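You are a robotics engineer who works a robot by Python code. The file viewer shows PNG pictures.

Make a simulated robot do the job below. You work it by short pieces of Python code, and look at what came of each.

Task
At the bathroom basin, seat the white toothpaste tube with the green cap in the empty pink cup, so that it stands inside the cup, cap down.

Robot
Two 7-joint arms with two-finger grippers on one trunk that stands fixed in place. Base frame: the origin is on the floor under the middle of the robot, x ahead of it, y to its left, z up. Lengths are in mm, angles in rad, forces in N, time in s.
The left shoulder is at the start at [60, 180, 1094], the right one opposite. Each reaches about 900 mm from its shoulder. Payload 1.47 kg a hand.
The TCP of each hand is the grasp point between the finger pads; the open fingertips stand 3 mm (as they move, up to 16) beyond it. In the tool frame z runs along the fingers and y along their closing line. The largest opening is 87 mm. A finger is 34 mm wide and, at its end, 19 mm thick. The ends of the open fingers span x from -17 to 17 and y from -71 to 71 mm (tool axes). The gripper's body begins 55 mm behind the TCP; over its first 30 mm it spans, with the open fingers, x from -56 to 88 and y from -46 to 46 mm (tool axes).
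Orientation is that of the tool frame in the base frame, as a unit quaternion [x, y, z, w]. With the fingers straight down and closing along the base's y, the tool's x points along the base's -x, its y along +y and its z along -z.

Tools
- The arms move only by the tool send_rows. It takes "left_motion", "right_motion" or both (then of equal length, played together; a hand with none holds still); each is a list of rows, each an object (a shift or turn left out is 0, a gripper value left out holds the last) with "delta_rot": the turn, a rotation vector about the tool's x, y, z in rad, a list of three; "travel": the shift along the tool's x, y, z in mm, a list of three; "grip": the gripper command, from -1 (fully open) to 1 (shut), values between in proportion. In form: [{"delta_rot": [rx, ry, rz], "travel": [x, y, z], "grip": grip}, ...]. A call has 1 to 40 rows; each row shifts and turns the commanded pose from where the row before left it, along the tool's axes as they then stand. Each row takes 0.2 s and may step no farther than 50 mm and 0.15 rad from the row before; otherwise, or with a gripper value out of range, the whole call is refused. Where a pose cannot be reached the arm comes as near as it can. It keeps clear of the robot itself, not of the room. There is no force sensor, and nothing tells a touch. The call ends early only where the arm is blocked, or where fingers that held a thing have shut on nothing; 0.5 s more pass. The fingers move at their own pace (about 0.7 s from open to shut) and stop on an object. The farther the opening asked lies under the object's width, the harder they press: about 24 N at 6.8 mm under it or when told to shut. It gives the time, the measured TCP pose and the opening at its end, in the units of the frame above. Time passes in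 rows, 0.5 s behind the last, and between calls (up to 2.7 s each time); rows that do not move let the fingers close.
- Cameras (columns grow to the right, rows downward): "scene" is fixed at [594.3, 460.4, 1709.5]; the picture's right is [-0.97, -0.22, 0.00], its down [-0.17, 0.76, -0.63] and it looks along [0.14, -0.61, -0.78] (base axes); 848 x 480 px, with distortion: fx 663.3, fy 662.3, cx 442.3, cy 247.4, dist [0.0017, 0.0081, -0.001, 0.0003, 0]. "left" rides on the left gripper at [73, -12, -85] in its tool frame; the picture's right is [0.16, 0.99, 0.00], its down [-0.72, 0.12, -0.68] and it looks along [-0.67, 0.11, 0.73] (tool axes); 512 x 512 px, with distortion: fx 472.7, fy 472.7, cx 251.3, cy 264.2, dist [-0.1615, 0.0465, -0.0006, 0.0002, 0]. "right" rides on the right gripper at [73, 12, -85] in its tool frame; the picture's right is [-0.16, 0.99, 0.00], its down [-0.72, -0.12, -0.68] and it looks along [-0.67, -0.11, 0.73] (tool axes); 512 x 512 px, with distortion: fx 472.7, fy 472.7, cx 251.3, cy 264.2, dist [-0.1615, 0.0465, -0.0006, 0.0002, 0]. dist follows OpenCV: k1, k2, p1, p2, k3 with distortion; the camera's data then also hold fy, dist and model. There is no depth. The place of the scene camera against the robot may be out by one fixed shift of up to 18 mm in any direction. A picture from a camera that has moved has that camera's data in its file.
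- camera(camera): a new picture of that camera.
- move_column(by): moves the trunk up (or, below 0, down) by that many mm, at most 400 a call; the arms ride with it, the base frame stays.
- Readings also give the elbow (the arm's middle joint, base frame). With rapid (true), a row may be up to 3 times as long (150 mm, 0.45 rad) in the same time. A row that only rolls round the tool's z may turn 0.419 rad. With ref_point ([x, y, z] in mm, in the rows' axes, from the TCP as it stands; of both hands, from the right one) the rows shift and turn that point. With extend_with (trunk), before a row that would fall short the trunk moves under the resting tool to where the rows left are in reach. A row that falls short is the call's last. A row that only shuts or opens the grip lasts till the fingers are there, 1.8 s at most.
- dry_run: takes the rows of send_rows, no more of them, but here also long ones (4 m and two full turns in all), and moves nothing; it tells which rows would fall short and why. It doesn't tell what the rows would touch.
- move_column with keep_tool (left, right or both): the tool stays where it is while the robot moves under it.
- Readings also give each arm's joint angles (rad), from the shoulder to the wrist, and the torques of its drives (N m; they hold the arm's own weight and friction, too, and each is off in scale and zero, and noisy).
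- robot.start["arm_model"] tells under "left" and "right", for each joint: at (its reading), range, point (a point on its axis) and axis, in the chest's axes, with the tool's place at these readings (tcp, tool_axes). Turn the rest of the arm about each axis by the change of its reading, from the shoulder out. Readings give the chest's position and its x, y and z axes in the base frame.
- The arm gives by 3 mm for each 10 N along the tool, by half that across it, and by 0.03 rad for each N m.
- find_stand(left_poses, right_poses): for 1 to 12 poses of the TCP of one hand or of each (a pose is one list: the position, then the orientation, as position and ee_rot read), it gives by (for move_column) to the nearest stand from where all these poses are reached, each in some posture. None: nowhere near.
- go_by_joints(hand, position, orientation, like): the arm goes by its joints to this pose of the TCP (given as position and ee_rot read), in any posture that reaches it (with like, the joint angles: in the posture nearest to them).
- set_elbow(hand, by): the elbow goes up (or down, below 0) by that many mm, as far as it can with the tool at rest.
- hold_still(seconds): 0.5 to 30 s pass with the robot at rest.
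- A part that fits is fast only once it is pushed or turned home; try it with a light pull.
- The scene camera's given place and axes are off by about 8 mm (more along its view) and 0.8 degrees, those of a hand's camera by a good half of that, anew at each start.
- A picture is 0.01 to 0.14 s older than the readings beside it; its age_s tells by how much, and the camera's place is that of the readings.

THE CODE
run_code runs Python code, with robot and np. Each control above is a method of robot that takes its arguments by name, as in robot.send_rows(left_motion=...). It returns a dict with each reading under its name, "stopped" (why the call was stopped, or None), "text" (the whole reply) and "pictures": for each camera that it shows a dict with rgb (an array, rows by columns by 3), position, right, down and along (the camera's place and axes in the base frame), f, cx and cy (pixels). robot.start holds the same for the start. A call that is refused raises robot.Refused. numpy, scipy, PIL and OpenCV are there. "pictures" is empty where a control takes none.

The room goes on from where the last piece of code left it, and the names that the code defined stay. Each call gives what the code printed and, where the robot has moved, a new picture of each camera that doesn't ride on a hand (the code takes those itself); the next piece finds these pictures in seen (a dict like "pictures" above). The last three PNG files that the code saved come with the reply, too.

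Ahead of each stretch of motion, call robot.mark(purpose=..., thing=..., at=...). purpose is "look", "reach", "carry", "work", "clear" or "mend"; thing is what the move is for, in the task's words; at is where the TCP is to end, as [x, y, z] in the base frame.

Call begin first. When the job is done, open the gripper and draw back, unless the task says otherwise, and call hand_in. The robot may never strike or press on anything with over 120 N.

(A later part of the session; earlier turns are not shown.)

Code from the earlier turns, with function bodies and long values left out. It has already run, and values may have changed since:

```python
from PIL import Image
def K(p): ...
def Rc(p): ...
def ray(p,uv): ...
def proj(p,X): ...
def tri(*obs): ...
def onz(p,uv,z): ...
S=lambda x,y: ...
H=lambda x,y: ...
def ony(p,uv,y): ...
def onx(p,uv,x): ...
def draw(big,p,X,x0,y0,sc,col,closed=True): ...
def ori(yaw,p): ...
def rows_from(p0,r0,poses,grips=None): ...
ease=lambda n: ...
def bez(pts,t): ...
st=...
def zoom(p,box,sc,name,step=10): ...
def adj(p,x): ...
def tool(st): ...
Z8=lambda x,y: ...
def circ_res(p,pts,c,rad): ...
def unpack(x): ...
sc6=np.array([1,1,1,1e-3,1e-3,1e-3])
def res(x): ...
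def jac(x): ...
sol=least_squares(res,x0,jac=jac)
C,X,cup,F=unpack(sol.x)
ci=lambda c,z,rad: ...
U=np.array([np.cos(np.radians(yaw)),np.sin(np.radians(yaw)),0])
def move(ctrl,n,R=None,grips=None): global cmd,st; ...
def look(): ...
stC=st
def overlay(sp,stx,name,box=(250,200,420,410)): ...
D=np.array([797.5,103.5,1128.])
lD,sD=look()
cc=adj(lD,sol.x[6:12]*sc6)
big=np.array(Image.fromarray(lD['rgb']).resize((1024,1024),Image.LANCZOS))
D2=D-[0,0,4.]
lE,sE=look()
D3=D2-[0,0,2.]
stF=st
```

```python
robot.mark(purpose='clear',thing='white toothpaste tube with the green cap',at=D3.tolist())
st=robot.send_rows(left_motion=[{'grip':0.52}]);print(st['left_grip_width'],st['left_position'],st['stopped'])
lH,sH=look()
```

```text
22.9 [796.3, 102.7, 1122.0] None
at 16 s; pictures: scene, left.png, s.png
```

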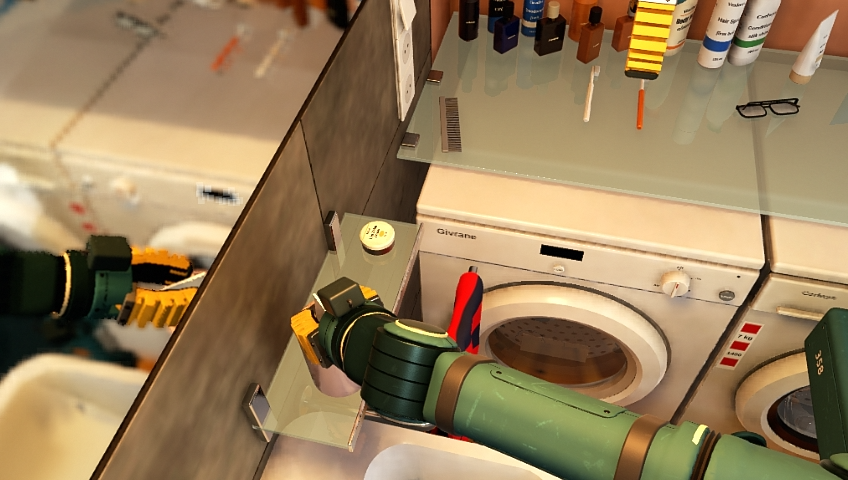

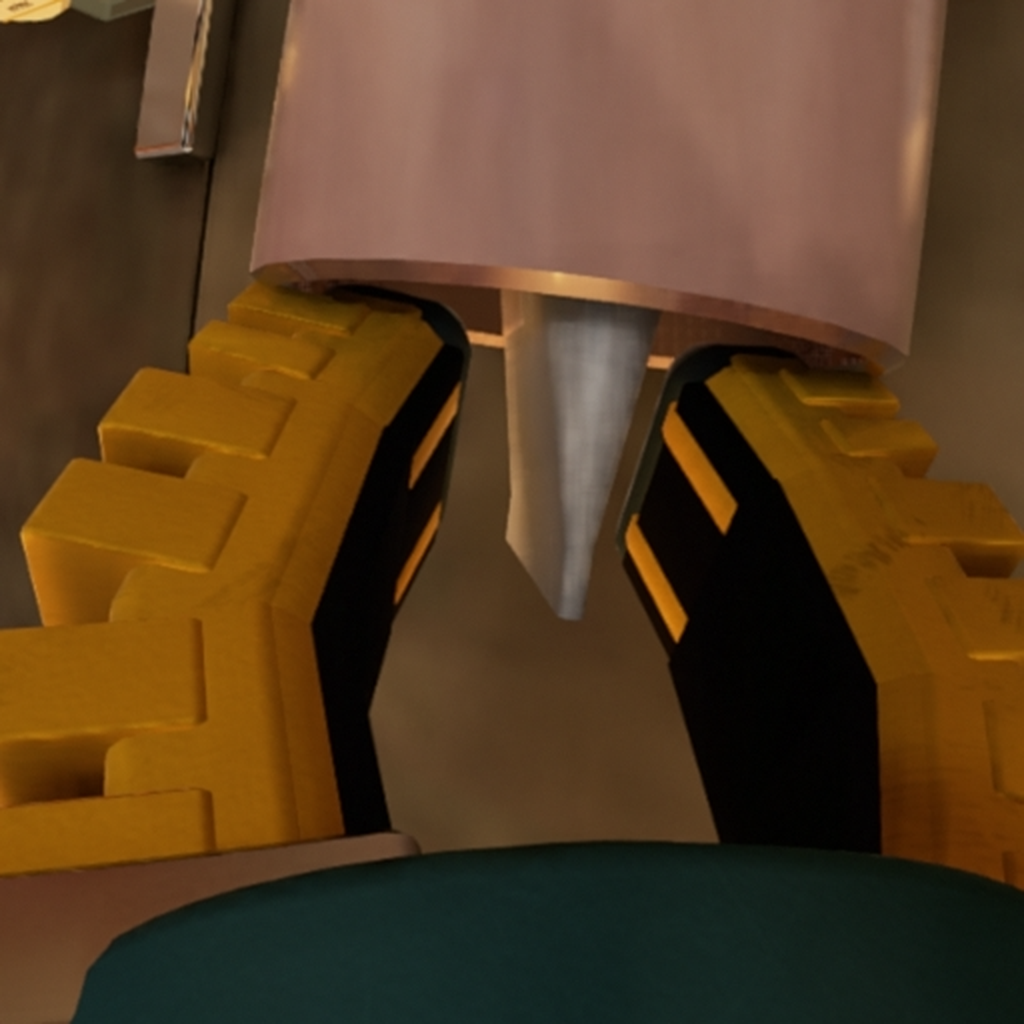

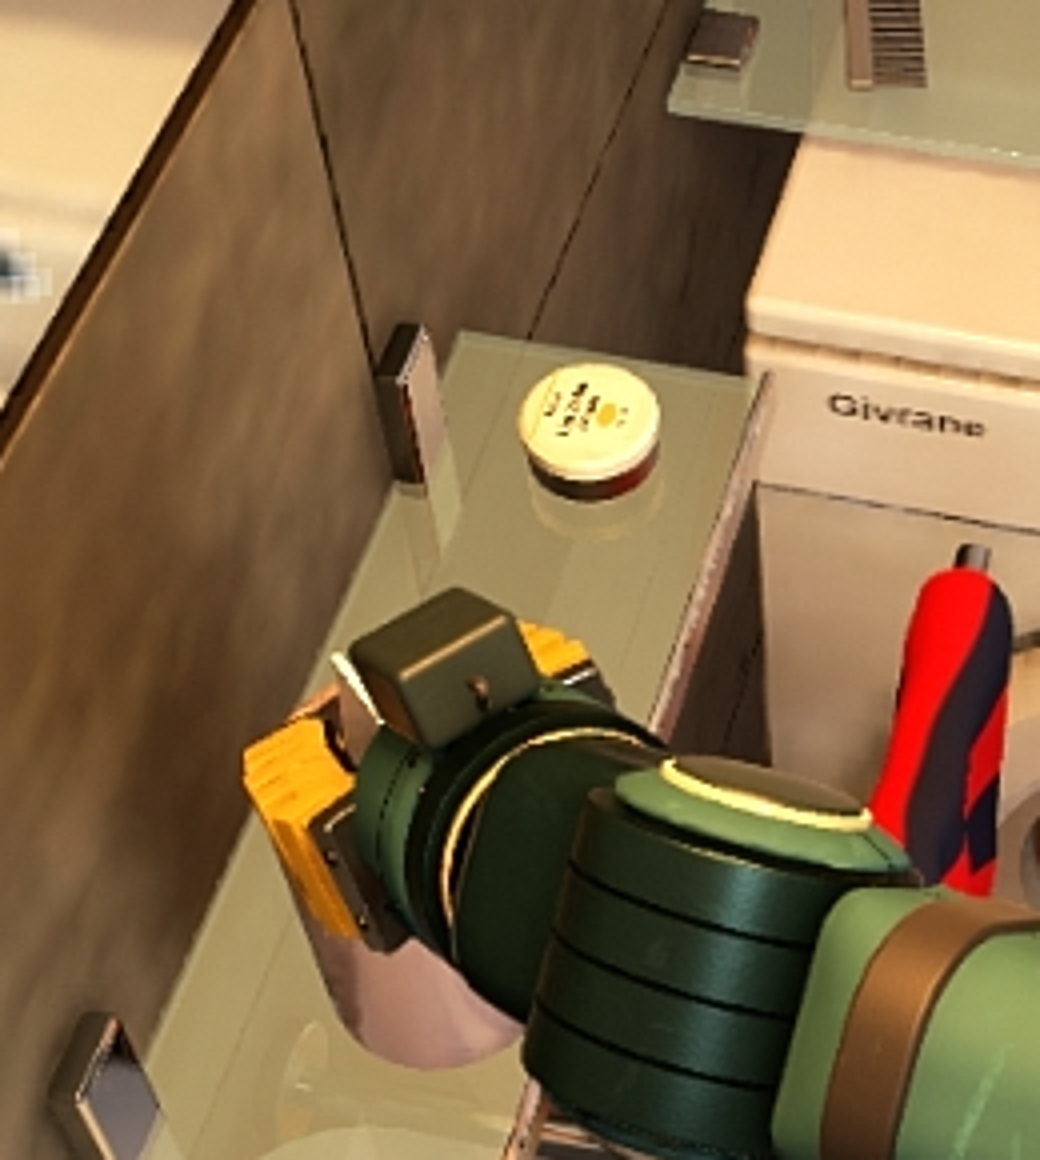

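```python
E=np.array([665,185,1205.])
robot.mark(purpose='clear',thing='white toothpaste tube with the green cap',at=E.tolist())
move([D3-22*U+[0,0,60],E],10,grips=[None,None,None,0.2,-0.2,-0.6,-1,-1,-1,-1])
lZ,sZ=look()
box=(270,250,400,410)
big=np.array(Image.fromarray(sZ['rgb']).crop(box).resize((130*8,160*8),Image.BICUBIC))
draw(big,C['s'],ci(cup,cup[2],cup[3]),270,250,8,(255,0,255))
sh=np.array(stF['left_position'])-np.array(stC['left_position'])
draw(big,C['s'],np.array([X['far']+sh,X['near']+sh]),270,250,8,(0,255,255),False)
Image.fromarray(big).save('d.png')
```

```text
cmd [ 665.  185. 1205.]
clock: 18.9
left_position: [665.9, 184.2, 1204.9]
left_ee_rot: [0.31, 0.831, -0.16, 0.433]
left_grip_width: 87.0
left_joint angles: [0.48, 0.394, 0.572, 1.587, 0.222, 0.532, -1.012]
left_joint torques: [-6.81, -16.54, 5.47, -7.02, 0.46, -0.49, -0.01]
left_elbow: [220.3, 347.3, 1377.9]
left joints allow a turn about the tool's z of: [2.967, -4.538]
trunk travel left (down, up): [-93.0, 137.0]
chest position: [30.2, 0.8, 1094.4]
chest axes: [[1.0, 0.0, 0.0], [0.0, 1.0, -0.0001], [0.0, 0.0001, 1.0]]
stopped None
at 19 s; pictures: scene, left.png, s.png, d.png
```

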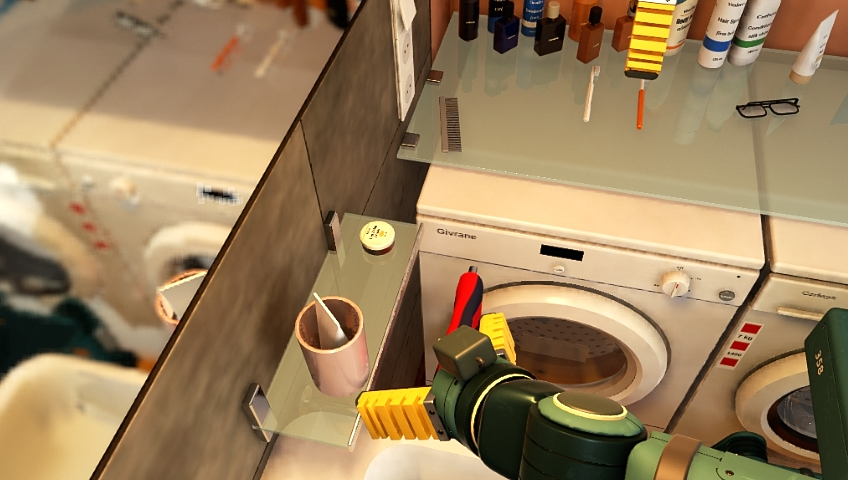

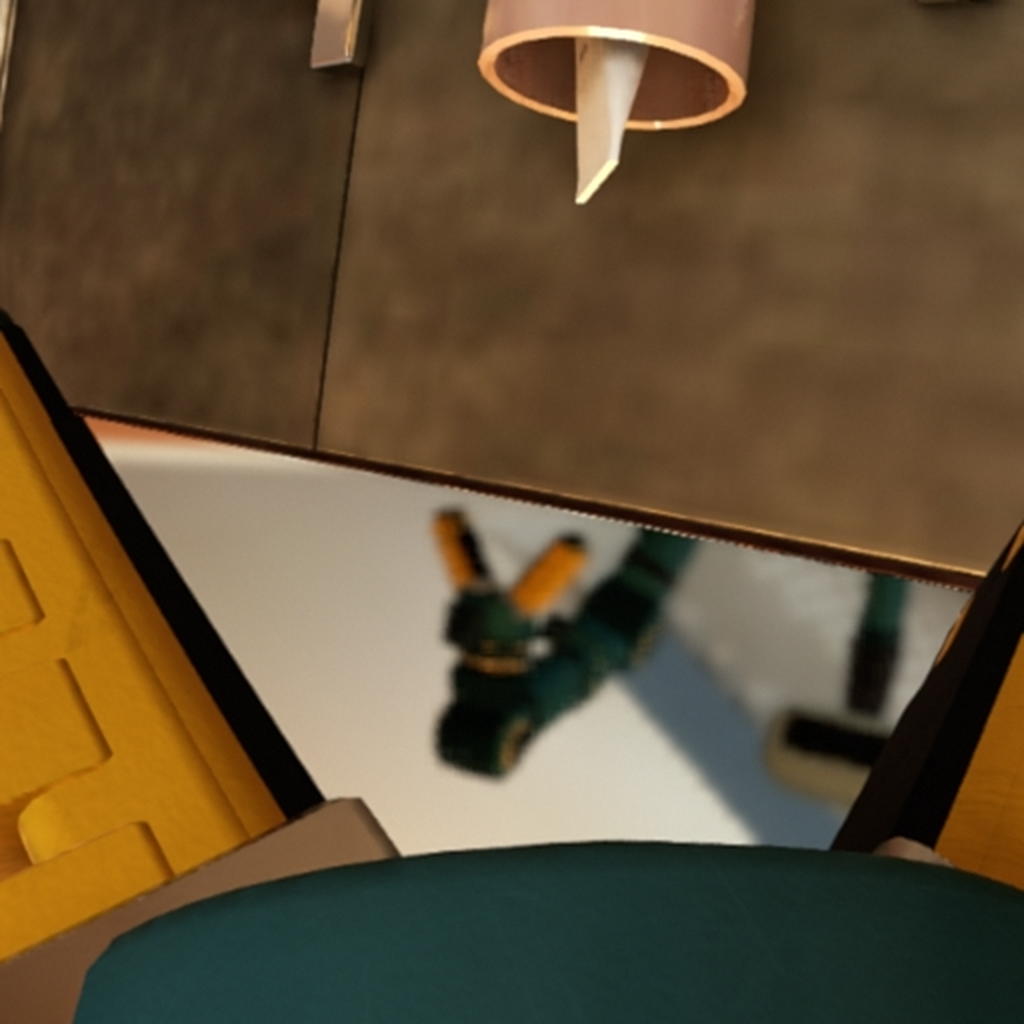

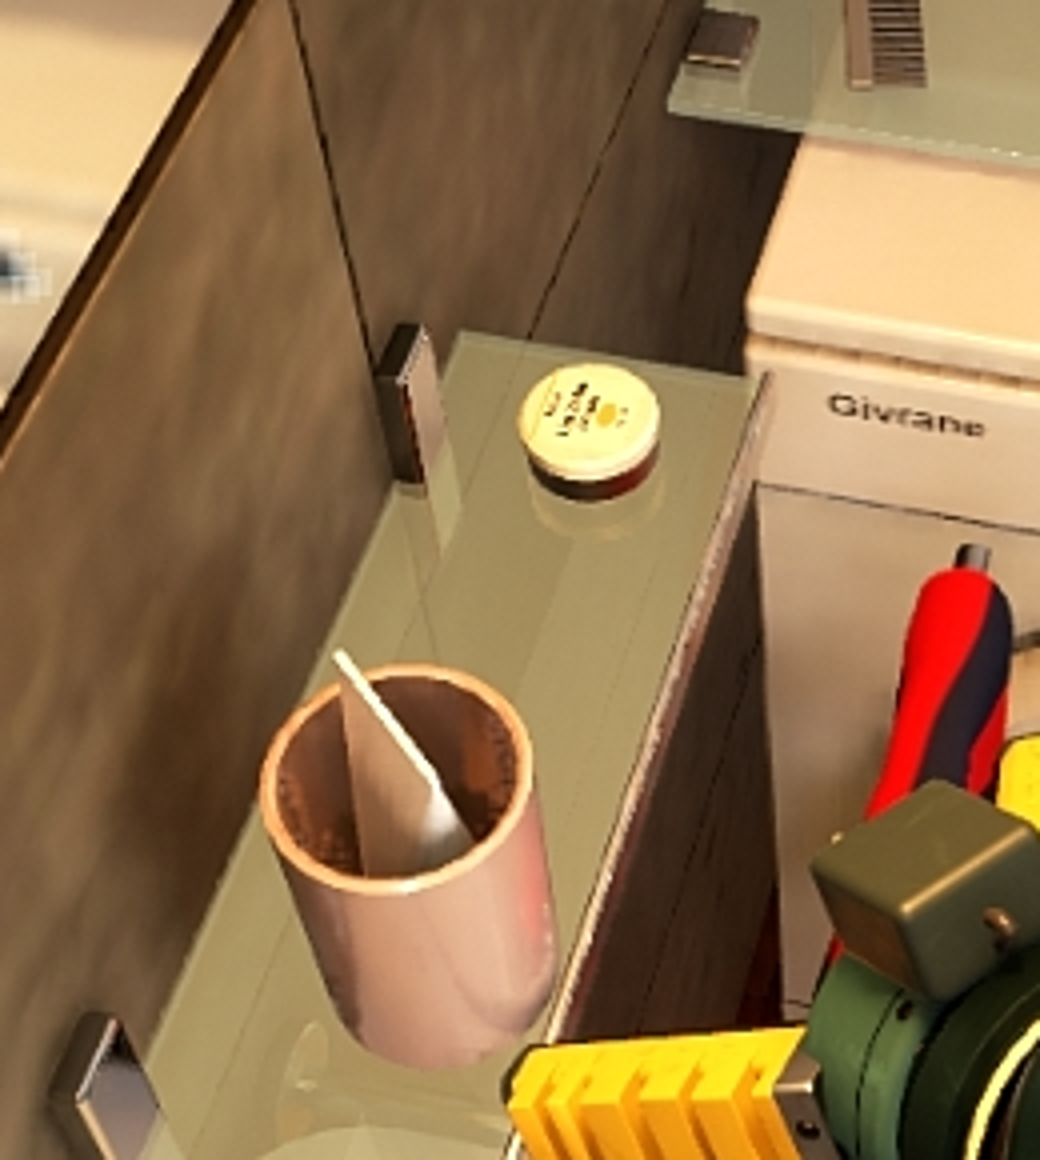

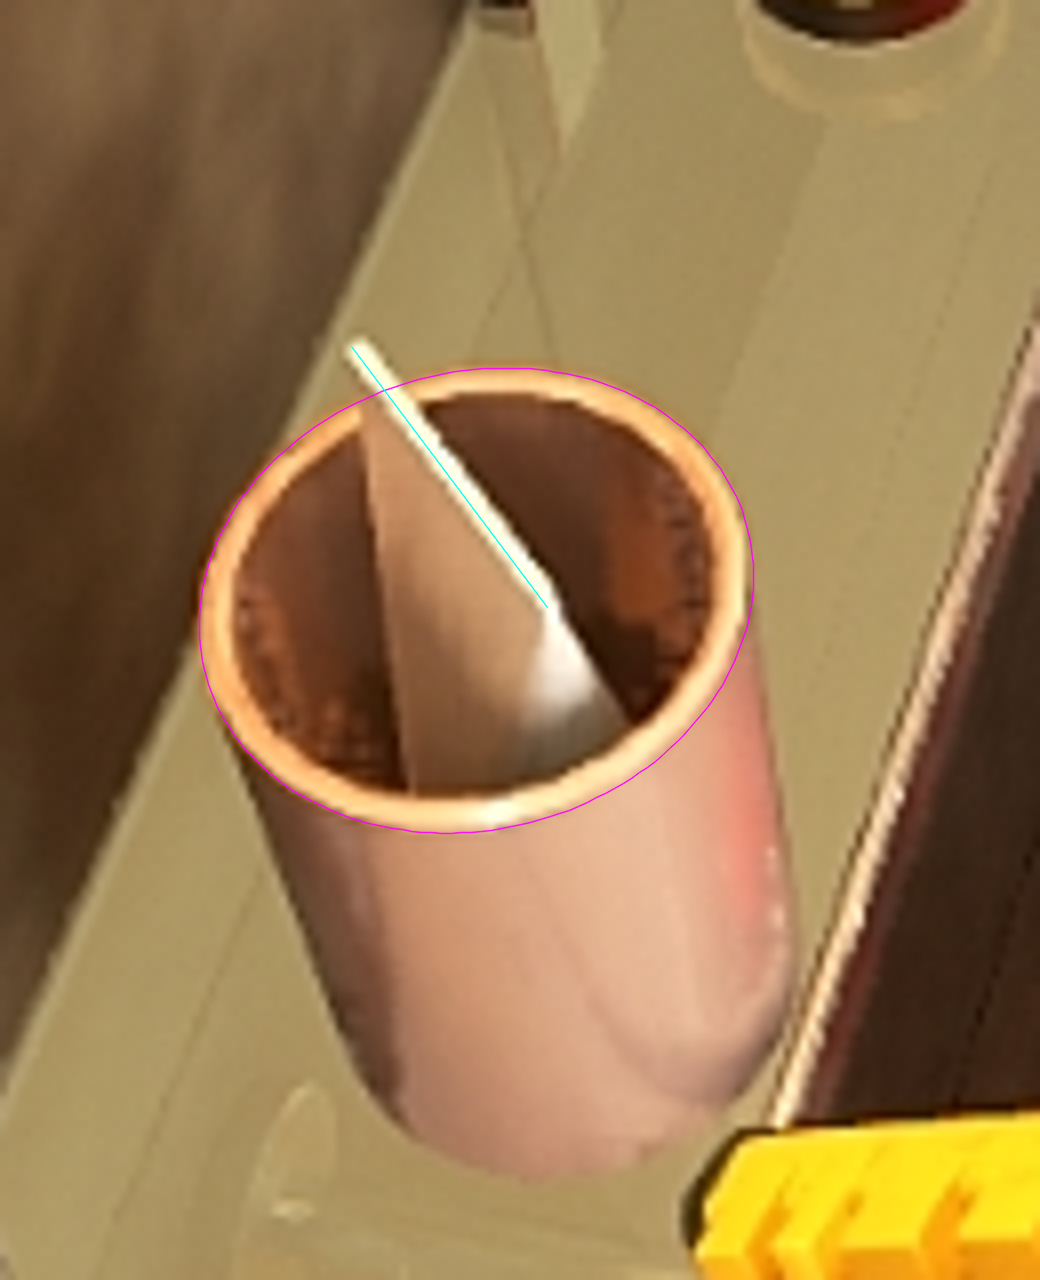

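Request:
hand_in()

```text
Handed in.
```

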